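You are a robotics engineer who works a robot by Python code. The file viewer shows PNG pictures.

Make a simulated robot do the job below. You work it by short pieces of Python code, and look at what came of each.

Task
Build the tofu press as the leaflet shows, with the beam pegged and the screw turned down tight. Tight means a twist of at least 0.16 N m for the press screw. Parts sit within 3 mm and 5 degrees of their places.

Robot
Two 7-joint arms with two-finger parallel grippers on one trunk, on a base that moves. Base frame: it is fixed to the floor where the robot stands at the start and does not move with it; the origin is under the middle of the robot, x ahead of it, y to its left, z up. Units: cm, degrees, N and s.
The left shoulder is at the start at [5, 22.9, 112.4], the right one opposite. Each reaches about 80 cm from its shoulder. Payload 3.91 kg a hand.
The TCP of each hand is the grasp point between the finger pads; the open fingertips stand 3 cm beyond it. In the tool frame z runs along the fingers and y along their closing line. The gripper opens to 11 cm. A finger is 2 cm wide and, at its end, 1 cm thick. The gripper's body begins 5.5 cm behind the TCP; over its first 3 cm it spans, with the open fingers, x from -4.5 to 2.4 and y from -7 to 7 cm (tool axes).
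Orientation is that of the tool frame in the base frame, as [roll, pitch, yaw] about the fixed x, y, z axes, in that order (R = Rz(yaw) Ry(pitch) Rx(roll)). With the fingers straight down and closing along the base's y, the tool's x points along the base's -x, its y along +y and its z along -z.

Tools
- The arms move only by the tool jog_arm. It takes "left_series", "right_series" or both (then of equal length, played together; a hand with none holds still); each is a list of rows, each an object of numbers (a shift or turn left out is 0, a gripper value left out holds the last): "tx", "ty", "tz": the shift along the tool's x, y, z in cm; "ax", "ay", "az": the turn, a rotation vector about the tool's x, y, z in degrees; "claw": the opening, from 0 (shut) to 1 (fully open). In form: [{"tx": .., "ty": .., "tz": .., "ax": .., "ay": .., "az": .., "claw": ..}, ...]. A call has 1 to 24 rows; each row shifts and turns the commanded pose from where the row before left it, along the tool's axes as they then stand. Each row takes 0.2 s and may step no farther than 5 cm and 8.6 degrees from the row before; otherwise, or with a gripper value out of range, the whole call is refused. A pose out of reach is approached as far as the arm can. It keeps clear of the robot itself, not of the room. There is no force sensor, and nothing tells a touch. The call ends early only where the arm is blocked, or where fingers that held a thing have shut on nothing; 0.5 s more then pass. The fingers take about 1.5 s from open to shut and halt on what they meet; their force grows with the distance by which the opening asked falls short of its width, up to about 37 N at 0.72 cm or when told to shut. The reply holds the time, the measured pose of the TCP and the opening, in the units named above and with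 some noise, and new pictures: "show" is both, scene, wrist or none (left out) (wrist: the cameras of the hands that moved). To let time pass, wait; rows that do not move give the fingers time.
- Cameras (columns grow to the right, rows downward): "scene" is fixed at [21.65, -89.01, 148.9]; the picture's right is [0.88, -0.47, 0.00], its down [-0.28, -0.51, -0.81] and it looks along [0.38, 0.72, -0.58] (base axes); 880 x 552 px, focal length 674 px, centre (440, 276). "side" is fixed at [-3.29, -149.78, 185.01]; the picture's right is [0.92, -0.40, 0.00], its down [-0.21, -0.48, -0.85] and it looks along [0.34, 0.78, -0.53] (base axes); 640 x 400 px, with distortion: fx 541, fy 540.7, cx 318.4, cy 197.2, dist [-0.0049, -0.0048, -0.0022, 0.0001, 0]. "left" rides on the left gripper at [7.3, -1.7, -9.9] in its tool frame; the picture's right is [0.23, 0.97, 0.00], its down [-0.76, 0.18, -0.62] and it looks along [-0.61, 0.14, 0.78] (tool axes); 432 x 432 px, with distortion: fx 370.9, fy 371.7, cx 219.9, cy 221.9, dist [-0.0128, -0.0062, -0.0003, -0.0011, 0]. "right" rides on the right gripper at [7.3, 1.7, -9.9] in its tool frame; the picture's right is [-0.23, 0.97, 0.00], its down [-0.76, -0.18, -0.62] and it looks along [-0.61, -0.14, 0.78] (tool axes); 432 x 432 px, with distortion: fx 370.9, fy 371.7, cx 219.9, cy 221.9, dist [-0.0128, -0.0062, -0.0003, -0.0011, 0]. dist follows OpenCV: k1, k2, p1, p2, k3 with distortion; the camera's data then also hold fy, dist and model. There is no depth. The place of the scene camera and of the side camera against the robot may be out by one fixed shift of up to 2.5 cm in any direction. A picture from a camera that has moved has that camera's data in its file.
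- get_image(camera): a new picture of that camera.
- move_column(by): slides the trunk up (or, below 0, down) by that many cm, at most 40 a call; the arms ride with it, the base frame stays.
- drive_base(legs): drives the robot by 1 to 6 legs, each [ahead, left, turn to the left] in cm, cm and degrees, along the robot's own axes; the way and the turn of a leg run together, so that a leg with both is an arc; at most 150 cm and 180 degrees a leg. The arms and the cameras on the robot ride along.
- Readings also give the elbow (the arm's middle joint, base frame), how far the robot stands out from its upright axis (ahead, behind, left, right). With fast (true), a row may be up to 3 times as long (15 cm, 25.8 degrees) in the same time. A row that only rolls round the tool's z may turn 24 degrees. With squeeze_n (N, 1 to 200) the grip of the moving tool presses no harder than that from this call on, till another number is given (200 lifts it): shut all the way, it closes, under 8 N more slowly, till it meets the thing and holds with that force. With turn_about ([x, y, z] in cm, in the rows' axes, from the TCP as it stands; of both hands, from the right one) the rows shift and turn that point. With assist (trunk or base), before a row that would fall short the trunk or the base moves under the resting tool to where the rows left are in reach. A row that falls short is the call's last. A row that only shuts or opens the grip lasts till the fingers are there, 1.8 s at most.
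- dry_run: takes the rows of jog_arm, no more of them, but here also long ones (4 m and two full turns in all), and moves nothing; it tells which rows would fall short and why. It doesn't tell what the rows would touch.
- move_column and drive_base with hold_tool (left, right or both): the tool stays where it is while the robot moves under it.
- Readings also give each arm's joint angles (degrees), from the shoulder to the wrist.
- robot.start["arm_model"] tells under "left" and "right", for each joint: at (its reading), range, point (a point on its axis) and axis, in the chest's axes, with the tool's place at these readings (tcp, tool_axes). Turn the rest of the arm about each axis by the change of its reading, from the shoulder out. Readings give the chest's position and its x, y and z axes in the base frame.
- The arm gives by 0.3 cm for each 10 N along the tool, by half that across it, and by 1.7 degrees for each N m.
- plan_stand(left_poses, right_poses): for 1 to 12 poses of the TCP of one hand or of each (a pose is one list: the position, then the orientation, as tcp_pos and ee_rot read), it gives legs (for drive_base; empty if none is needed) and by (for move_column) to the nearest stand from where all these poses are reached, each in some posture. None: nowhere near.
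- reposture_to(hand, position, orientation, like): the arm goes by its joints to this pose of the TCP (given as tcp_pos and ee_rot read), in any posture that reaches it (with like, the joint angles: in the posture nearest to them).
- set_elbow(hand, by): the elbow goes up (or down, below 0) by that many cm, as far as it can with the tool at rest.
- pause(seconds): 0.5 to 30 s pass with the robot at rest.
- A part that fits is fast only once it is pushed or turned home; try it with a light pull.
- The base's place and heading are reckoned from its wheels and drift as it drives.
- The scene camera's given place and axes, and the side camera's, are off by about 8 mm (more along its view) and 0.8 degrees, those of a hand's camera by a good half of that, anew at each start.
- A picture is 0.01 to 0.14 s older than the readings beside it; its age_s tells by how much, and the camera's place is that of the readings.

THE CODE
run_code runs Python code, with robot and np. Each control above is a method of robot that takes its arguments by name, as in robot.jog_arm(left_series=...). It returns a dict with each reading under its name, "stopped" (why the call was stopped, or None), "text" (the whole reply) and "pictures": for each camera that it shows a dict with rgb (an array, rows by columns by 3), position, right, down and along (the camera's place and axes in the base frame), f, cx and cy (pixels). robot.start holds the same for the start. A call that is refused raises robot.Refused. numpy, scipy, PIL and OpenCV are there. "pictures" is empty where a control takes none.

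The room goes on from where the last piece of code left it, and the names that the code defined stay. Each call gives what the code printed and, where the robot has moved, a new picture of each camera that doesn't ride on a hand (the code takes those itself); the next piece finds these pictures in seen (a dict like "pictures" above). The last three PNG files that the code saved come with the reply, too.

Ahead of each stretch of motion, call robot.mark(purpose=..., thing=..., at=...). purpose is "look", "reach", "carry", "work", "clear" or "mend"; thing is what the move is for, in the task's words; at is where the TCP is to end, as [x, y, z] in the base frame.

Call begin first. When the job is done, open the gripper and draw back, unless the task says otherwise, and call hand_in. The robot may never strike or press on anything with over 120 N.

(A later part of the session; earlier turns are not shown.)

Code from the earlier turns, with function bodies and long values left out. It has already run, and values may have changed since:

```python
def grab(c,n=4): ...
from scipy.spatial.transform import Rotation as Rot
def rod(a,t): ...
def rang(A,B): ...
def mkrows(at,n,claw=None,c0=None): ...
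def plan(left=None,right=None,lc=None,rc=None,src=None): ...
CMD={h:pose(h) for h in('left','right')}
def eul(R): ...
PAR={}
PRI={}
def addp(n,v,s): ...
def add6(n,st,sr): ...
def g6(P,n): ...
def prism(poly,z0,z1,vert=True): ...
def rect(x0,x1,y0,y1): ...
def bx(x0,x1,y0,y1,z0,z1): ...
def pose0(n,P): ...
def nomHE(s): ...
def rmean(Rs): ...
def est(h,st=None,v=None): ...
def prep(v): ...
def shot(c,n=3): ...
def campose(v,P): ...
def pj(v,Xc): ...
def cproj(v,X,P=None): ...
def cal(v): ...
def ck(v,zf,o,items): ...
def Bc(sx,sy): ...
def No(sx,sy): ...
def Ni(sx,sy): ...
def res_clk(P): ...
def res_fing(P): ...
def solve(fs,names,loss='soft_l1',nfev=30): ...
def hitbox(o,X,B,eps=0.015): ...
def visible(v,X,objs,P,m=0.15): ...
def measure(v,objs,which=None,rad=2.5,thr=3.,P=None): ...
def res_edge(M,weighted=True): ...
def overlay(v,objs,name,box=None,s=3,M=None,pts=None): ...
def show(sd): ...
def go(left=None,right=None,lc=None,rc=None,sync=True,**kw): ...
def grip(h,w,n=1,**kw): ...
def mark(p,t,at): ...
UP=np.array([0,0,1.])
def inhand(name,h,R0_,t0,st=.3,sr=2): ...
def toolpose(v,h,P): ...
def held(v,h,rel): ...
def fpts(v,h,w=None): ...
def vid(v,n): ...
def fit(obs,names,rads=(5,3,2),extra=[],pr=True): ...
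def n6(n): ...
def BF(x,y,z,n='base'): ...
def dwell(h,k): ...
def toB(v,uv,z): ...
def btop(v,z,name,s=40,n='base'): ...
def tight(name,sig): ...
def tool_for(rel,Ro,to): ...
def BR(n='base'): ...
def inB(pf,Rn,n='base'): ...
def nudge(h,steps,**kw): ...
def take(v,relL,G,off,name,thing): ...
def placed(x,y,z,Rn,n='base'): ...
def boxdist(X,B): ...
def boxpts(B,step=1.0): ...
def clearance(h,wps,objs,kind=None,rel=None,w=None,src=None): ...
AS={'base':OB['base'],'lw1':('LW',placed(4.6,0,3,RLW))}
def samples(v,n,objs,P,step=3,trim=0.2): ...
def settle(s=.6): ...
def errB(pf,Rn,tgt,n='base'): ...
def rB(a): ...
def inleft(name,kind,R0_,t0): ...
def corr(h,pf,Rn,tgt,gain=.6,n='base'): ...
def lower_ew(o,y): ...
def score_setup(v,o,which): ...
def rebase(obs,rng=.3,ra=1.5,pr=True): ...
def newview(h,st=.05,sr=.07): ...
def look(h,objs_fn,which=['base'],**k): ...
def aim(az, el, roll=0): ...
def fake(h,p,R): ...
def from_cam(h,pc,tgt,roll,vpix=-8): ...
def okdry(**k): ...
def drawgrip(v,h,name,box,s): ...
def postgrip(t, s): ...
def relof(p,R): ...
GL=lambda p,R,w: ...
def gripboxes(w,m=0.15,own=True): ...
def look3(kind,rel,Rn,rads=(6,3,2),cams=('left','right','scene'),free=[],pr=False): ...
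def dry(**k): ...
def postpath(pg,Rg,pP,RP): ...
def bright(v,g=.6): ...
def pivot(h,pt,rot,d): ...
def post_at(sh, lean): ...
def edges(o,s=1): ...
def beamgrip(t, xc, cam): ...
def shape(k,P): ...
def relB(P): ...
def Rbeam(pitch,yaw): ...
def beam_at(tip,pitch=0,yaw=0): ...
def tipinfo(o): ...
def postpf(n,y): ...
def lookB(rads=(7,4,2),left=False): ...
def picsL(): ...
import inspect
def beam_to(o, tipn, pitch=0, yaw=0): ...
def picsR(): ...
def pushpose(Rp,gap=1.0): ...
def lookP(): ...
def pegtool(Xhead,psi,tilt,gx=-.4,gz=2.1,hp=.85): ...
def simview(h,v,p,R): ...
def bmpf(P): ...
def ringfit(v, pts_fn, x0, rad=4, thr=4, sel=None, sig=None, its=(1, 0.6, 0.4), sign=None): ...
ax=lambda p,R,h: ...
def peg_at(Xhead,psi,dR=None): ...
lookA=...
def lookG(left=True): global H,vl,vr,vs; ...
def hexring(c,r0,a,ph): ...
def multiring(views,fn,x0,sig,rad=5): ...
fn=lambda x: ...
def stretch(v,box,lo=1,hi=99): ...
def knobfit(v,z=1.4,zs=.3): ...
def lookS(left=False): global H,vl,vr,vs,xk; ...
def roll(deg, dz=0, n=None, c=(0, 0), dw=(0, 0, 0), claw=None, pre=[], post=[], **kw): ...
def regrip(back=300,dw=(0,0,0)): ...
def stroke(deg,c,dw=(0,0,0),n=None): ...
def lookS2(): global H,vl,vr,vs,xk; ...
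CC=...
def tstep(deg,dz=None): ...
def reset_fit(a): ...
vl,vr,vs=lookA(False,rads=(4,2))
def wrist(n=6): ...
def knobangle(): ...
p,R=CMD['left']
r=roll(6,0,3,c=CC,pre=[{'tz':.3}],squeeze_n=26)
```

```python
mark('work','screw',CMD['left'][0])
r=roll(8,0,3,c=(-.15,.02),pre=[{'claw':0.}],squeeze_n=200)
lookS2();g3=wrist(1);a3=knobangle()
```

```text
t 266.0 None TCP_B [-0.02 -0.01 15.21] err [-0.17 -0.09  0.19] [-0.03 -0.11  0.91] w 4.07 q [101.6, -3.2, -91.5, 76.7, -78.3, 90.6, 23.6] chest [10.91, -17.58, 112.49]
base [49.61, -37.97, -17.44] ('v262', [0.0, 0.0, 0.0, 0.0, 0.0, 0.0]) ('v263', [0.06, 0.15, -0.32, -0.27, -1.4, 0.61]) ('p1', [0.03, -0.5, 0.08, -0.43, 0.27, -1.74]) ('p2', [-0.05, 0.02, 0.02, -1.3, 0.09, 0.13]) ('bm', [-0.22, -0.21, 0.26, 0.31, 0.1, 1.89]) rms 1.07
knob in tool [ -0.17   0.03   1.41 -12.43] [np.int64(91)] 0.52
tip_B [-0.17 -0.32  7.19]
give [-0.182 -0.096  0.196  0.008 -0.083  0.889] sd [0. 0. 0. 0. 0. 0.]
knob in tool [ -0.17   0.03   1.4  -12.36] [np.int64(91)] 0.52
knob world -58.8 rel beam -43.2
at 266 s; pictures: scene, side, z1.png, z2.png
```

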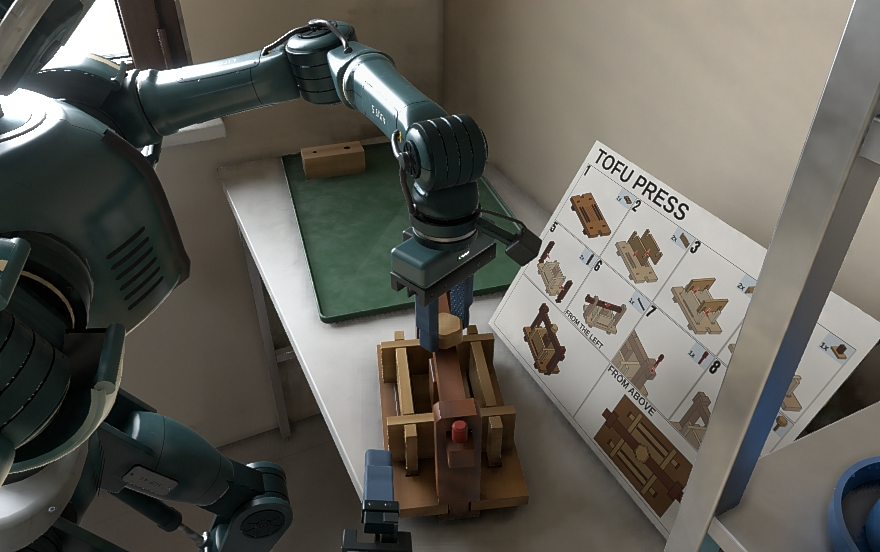

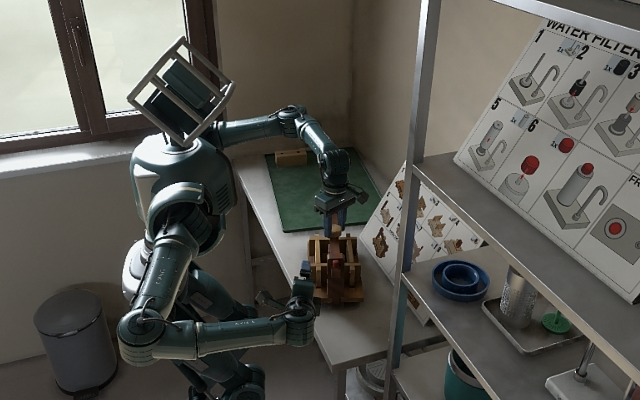

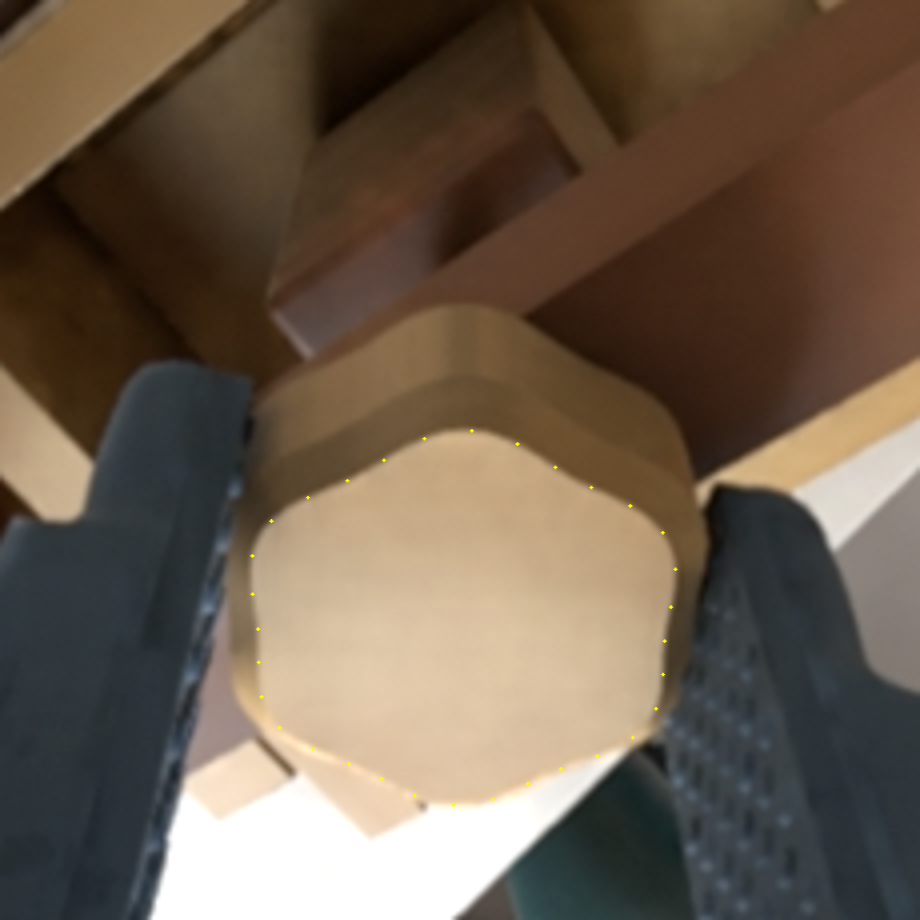

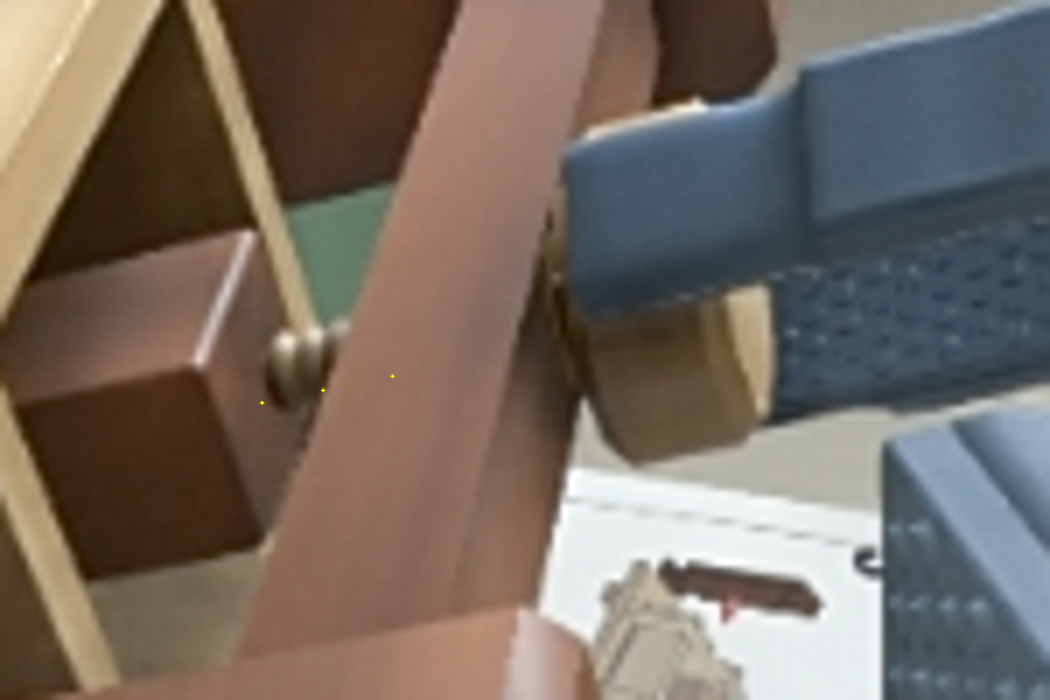

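```python
reset_fit(-22.1)
vl,vr,vs=lookA(False,rads=(9,5,3),free=());vl,vr,vs=lookA(False,rads=(4,2));a3=knobangle()
p,R=CMD['left']
pf_=p+[-6,8,13]
print(okdry(left=[(p+4*UP,R,.5),(pf_,R,.9)]))
mark('clear','screw',pf_)
r=nudge('left',[(.3*UP,.1)])
r=grip('left',6.0);g4=wrist(1)
r=go(left=[(p+4*UP,R,.5),(pf_,R,.9)],lc=11,sync=False)
vl,vr,vs=lookA(True,rads=(7,4,2))
overlay(bright(vl,.8),AS,'z1.png',(0,0,432,432),2)
overlay(bright(vr,.8),AS,'z2.png',(60,0,400,310),3)
overlay(bright(vs,.8),{},'z3.png',(350,230,560,540),3.3)
```

```text
base [49.45, -38.27, -22.27] ('v265', [0.0, 0.0, 0.0, 0.0, 0.0, 0.0]) ('v266', [-0.07, -0.11, 0.12, -0.05, 0.05, -0.08]) rms 0.60
base [49.45, -38.28, -22.18] ('v267', [0.0, 0.0, 0.0, 0.0, 0.0, 0.0]) ('v268', [-0.09, -0.04, 0.06, -0.1, -0.12, -0.18]) ('p1', [-0.09, -0.01, 0.03, -0.18, -1.04, -0.46]) ('p2', [0.04, 0.04, 0.02, -1.01, 1.12, -0.15]) ('bm', [-0.07, 0.07, 0.05, -0.07, -0.09, -1.27]) rms 0.47
knob in tool [ -0.17   0.03   1.4  -12.36] [np.int64(91)] 0.53
knob world -58.8 rel beam -35.3
(True, 'every row is in reach')
rows 1 t 267.3 stopped None chest [10.94, -17.58, 112.49]
  left [ 49.416 -38.329 100.451] err [-0.14  -0.126 -0.036] [-0.05  0.21  0.59] w 4.07 q [101.6, -3.2, -91.3, 76.5, -78.2, 90.7, 23.2] el [50.05, -8.54, 118.71]
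grip left t 268.4 None w 5.96 moved [ 0.043  0.008 -0.002] [ 0.02 -0.12 -0.4 ]
give [-0.097 -0.118 -0.042  0.004  0.111  0.175] sd [0. 0. 0. 0. 0. 0.]
rows 5 t 269.9 stopped None chest [10.87, -17.68, 112.59]
  left [ 43.328 -30.151 113.119] err [-0.227  0.053 -0.068] [ 0.13 -0.1  -0.  ] w 10.99 q [114.7, 8.8, -80.2, 94.7, -64.2, 100.7, 33.5] el [49.72, -1.59, 125.8]
base [49.44, -38.27, -22.51] ('v270', [0.03, -0.02, -0.02, -0.1, 0.04, 0.25]) ('v271', [-0.06, -0.02, 0.08, -0.15, -0.08, -0.09]) ('p1', [-0.1, -0.05, 0.01, -0.29, 0.11, -0.33]) ('p2', [-0.01, 0.03, 0.0, -0.19, 0.07, -0.22]) ('bm', [-0.07, 0.03, -0.02, -0.22, 0.6, -0.39]) rms 0.49
at 270 s; pictures: scene, side, z1.png, z2.png, z3.png
```

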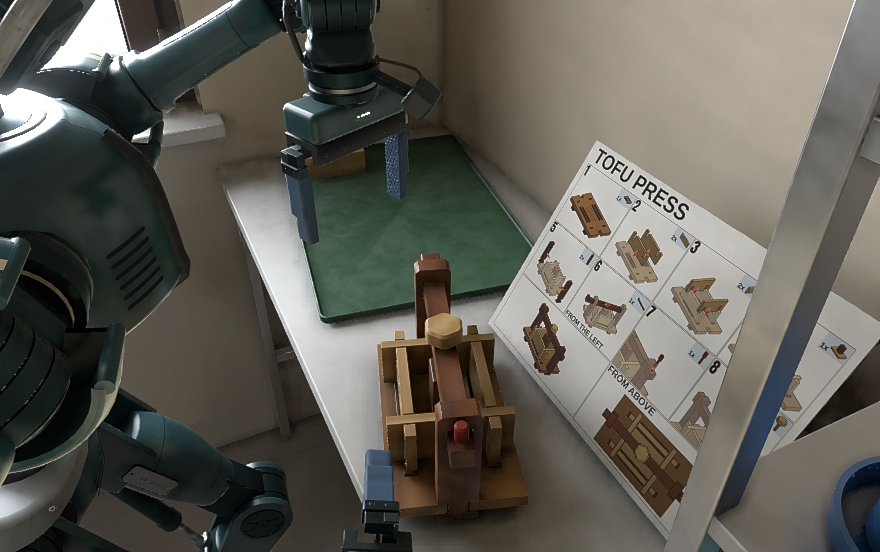

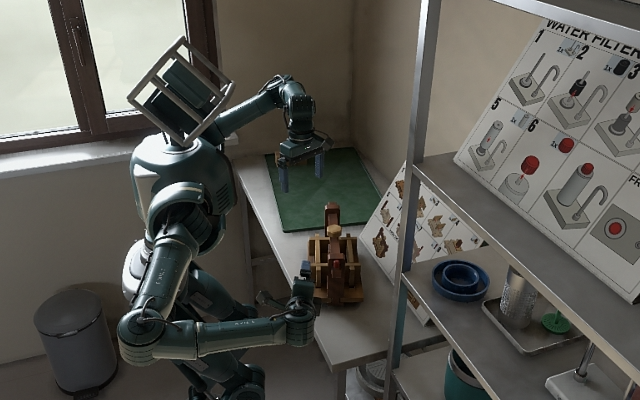

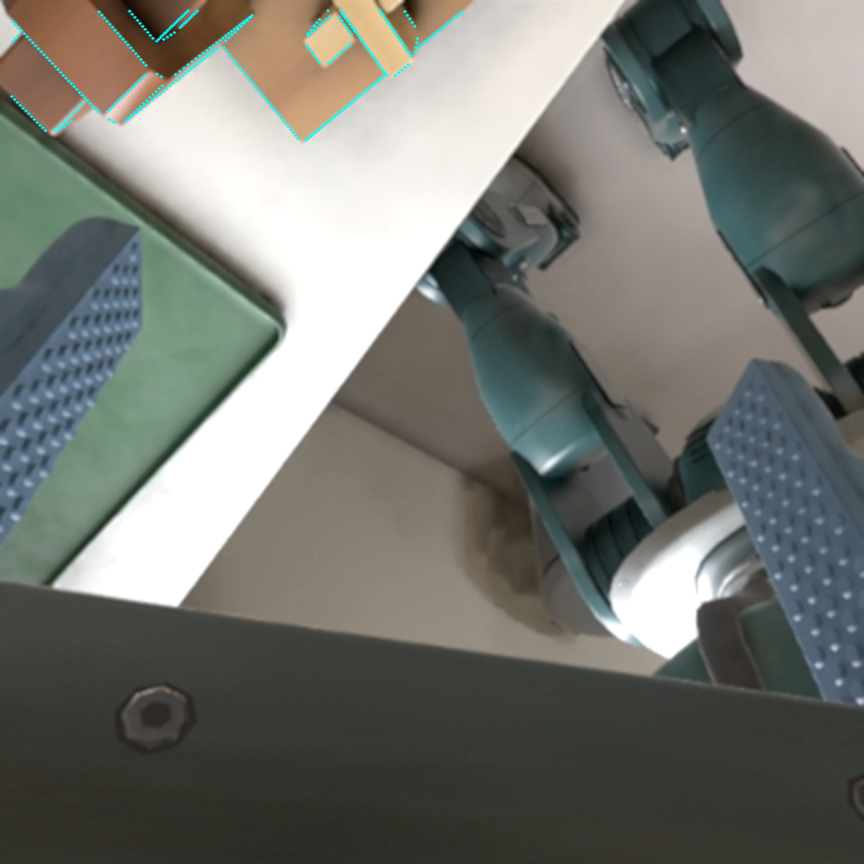

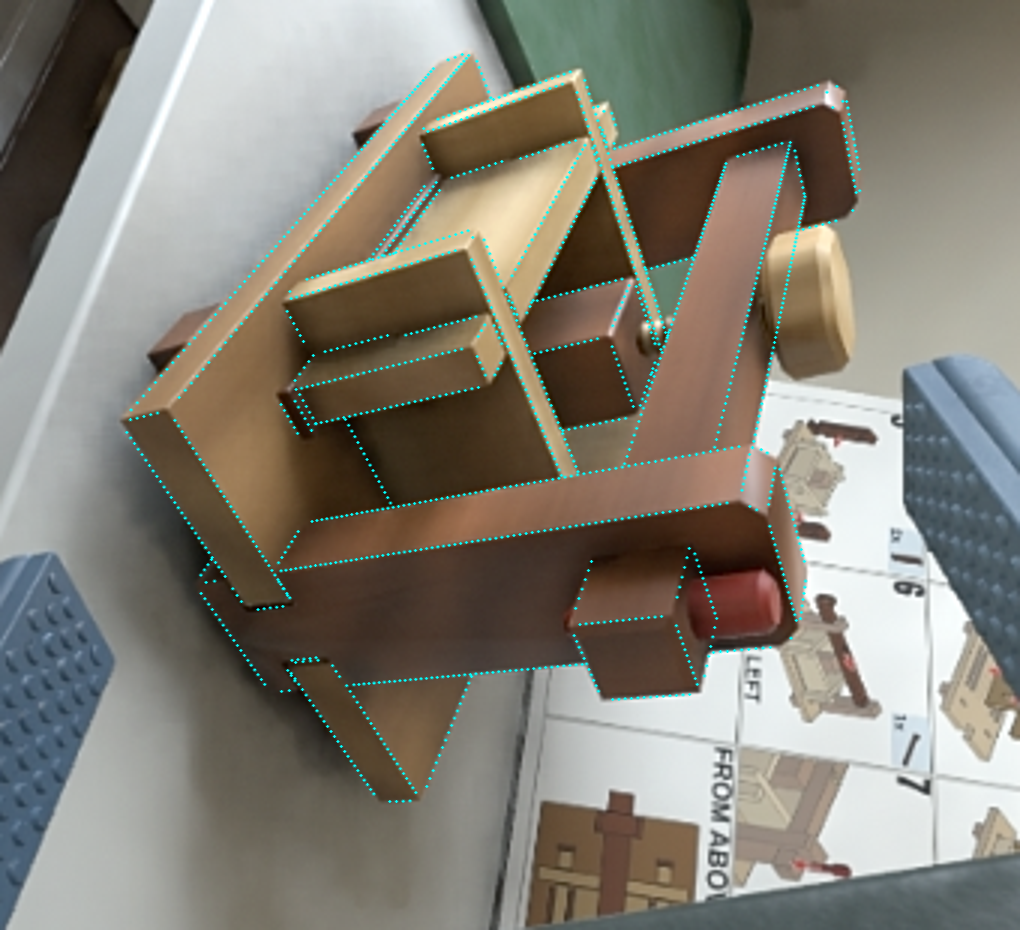

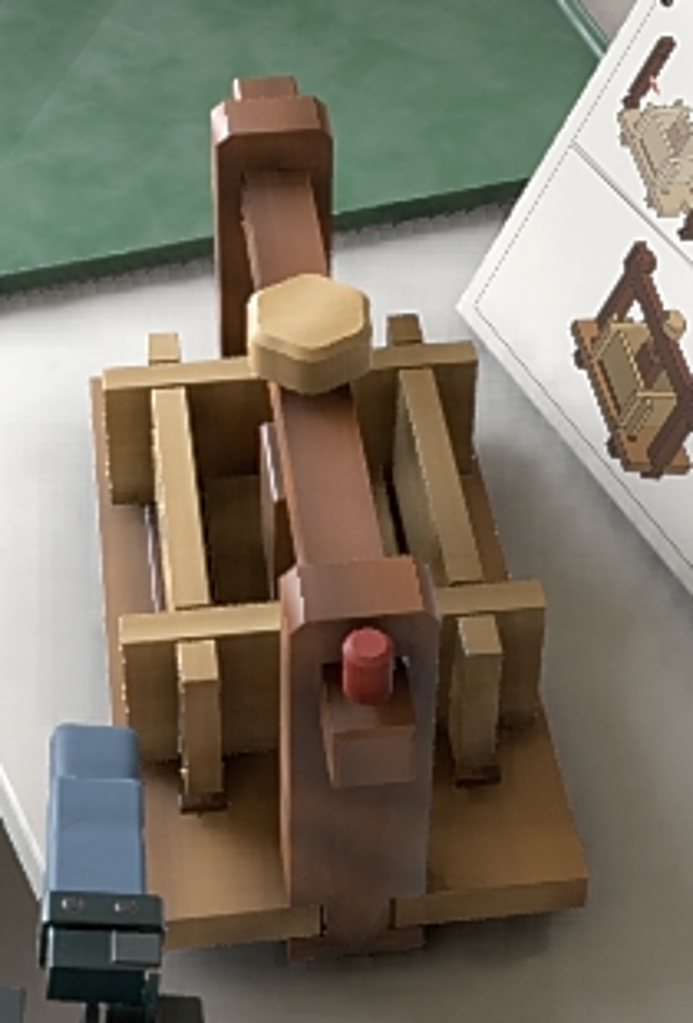

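```python
vl=newview('left',.2,.3);vr=newview('right',.15,.3);vs=shot('scene',8)
AF={}
Rb,tb=pose0('base',PAR)
for n,(k,pf) in AS.items():
    if n=='base': AF[n]=(k,pf);continue
    add6('F'+n+'_',.2,1)
    def g(P,pf=pf,n=n):
        R,t=pf(P);a,b=g6(P,'F'+n+'_');return a@R,t+b
    AF[n]=(k,g)
M=fit([(vr,AF,list(AF)),(vs,AF,list(AF)),(vl,AF,list(AF))],n6(vl['id'])+n6(vr['id'])+['base_x','base_y','base_a']+sum([n6('F'+n) for n in AF if n!='base'],[]),rads=(4,2),pr=False)
Rb,tb=pose0('base',PAR)
for n,(k,pf) in AF.items():
    R,t=pf(PAR);R=Rb.T@R;print(n,(Rb.T@(t-tb)).round(2),'angle off %.2f'%rang(R,np.round(R)))
fn=lambda x:hexring(x[:3],1.82,.089,x[3])
x,n,s=multiring([vs],fn,np.r_[BF(0,0,13.75),-58.8],[.5,.5,.05,20],rad=2);print('knob',((x[:3]-tb)@Rb).round(2),x[3],n,s)
overlay(bright(vs,.8),{},'z1.png',(410,295,480,365),10,pts=fn(x)[::2])
for h in('left','right'):
    p,R=est(h);X=boxpts(gripboxes(11,0,False))@R.T+p
    print(h,min(boxdist((X-pf(PAR)[1])@pf(PAR)[0],shape(k,PAR)[1]).min() for k,pf in AS.values()))
overlay(bright(vr,.8),{},'z2.png',(240,60,370,160),8)
```

```text
base [0. 0. 0.] angle off 0.00
lw1 [4.63 0.15 2.88] angle off 0.43
lw2 [-4.59 -0.04  3.02] angle off 0.30
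ew1 [ 0.05 -6.08  2.97] angle off 0.23
ew2 [0.03 6.16 2.96] angle off 0.58
fol [-0.13 -0.24  0.08] angle off 1.75
p1 [ -0.1  -11.99  -2.76] angle off 0.36
p2 [ 0.   11.95 -2.77] angle off 0.13
bm [-0.06  0.    9.03] angle off 0.78
knob [-0.01  0.05 13.75] -58.75770155784957 [np.int64(88)] 0.20512329054947065
left 11.919292425742126
right 9.332693130434649
at 270 s; pictures: z1.png, z2.png
```

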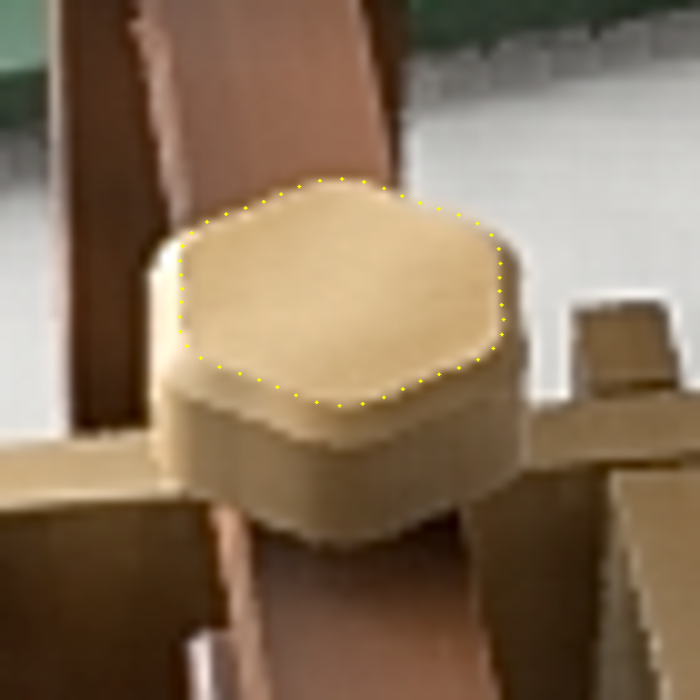

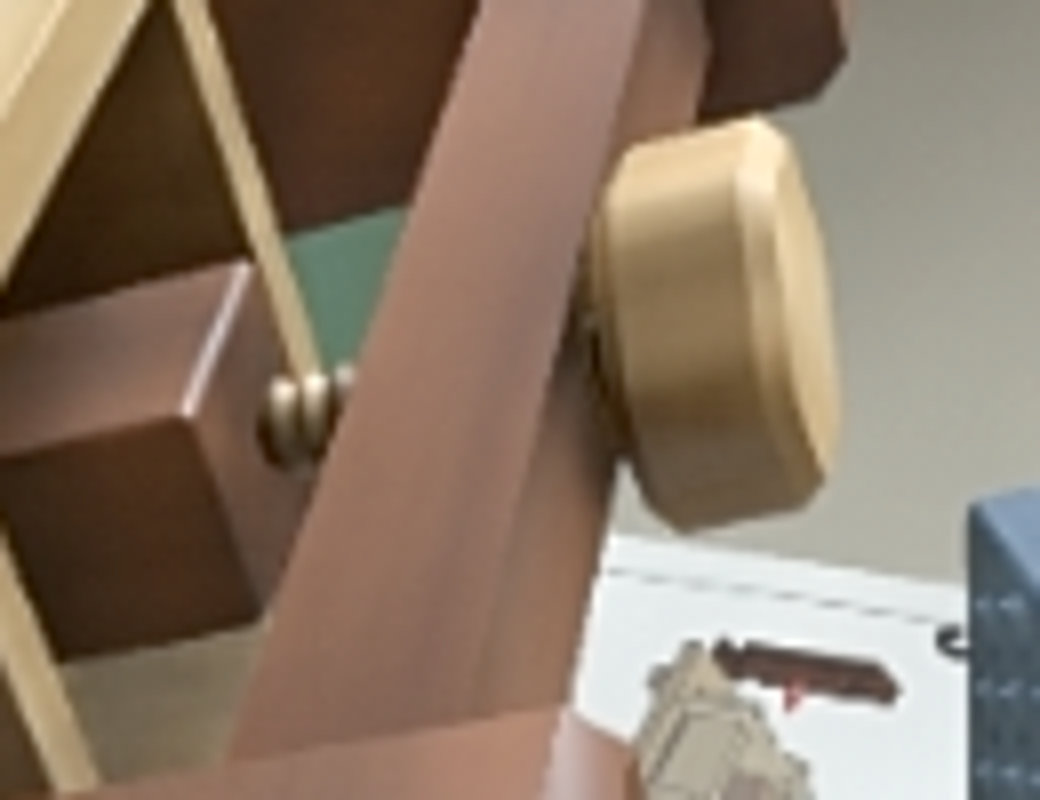

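```python
R,t=AS['fol'][1](PAR);print('as placed',(Rb.T@(t-tb)).round(2),rang(Rb.T@R,np.round(Rb.T@R)))
for k in n6('Ffol'): PAR[k]=0
nm=n6('Ffol');free=[nm[0],nm[1],nm[5]]
for k in free: PRI[k]=(0.,1. if k!=nm[5] else 3.)
for extra in([],['gh'],['gh','gx','gy']):
    M=fit([(vr,AF,list(AF)),(vs,AF,list(AF))],n6(vr['id'])+['base_x','base_y','base_a']+free+extra,rads=(3,2),pr=False)
    Rb,tb=pose0('base',PAR);R,t=AF['fol'][1](PAR);print(extra,(Rb.T@(t-tb)).round(2),round(rang(Rb.T@R,np.round(Rb.T@R)),2),[round(PAR[k],2) for k in('gh','gx','gy')],[(m['v']['cam'],len(m['I']),res_edge([m],False)(PAR).std().round(2)) for m in M if m['n']=='fol'])
overlay(bright(vr,.6),AF,'z1.png',(215,75,305,165),10,M=[m for m in M if m['n']=='fol'])
overlay(bright(vs,.5),AF,'z2.png',(390,335,500,425),9,M=[m for m in M if m['n']=='fol'])
```

```text
as placed [-0.03 -0.1   0.  ] 0.0
[] [ 0.02 -0.01  0.  ] 0.07 [7.1, 2.95, 3.95] [('right', 37, np.float64(0.48)), ('scene', 16, np.float64(0.49))]
['gh'] [-0.05 -0.18  0.  ] 0.49 [7.26, 2.95, 3.95] [('right', 45, np.float64(0.28)), ('scene', 16, np.float64(0.55))]
['gh', 'gx', 'gy'] [-0.06 -0.21  0.  ] 0.47 [7.27, 2.92, 3.93] [('right', 50, np.float64(0.28)), ('scene', 15, np.float64(0.53))]
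at 270 s; pictures: z1.png, z2.png
```

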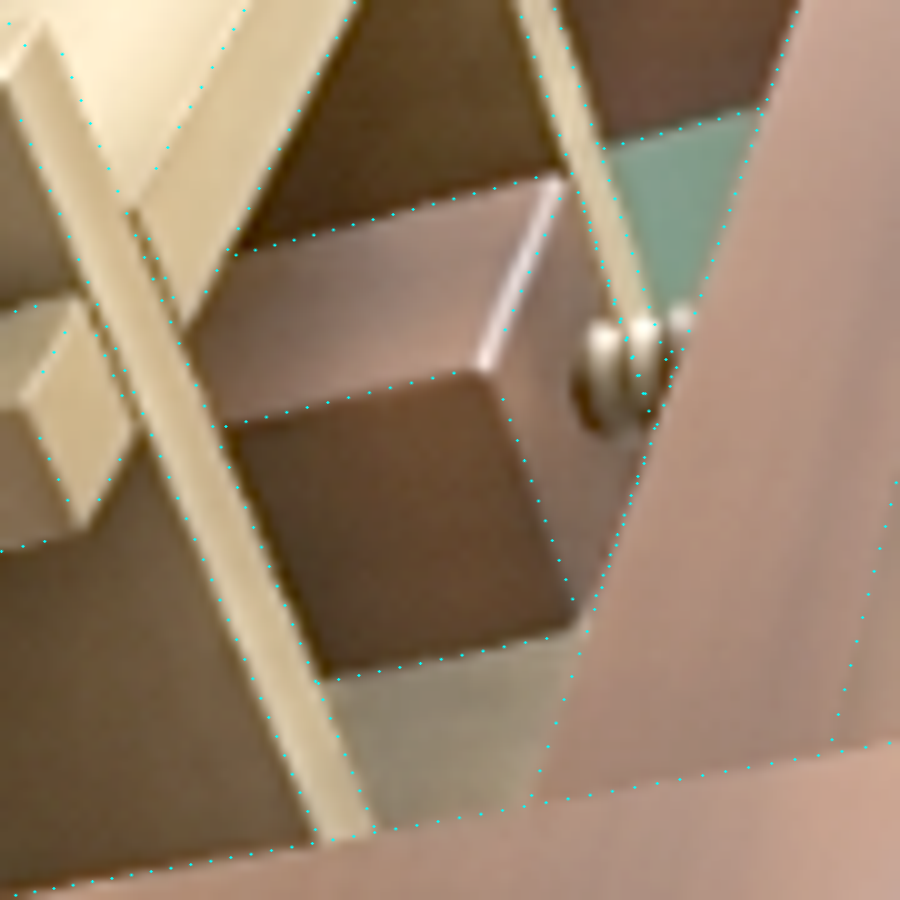

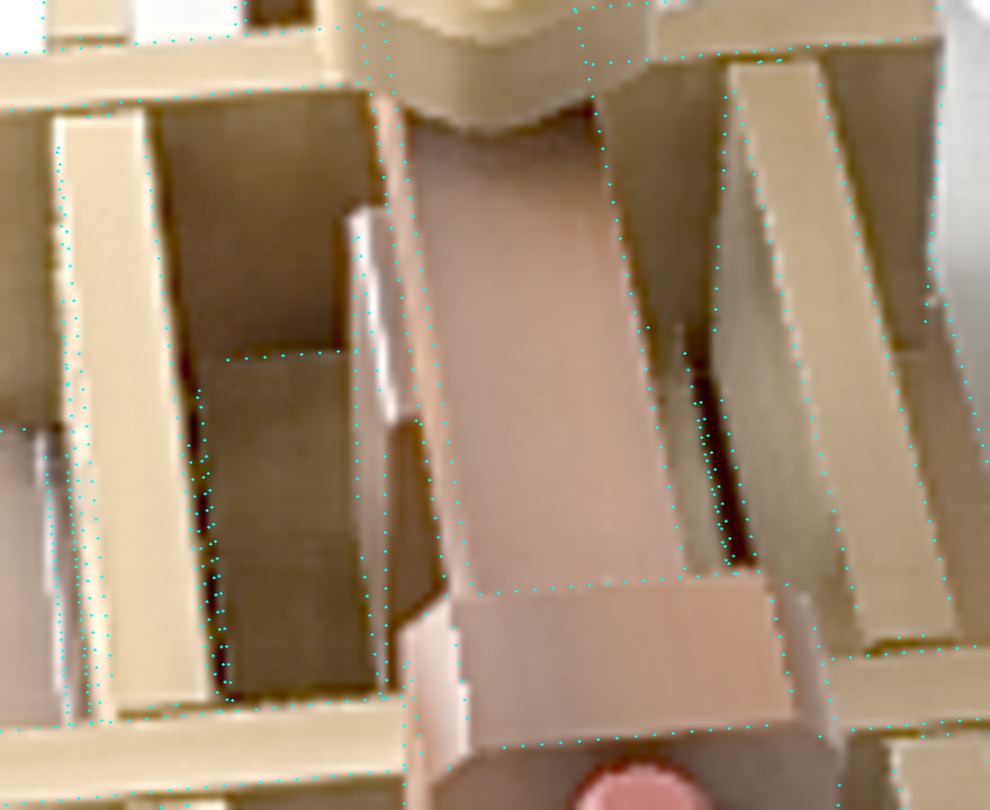

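Request:
hand_in()

```text
Handed in.
```

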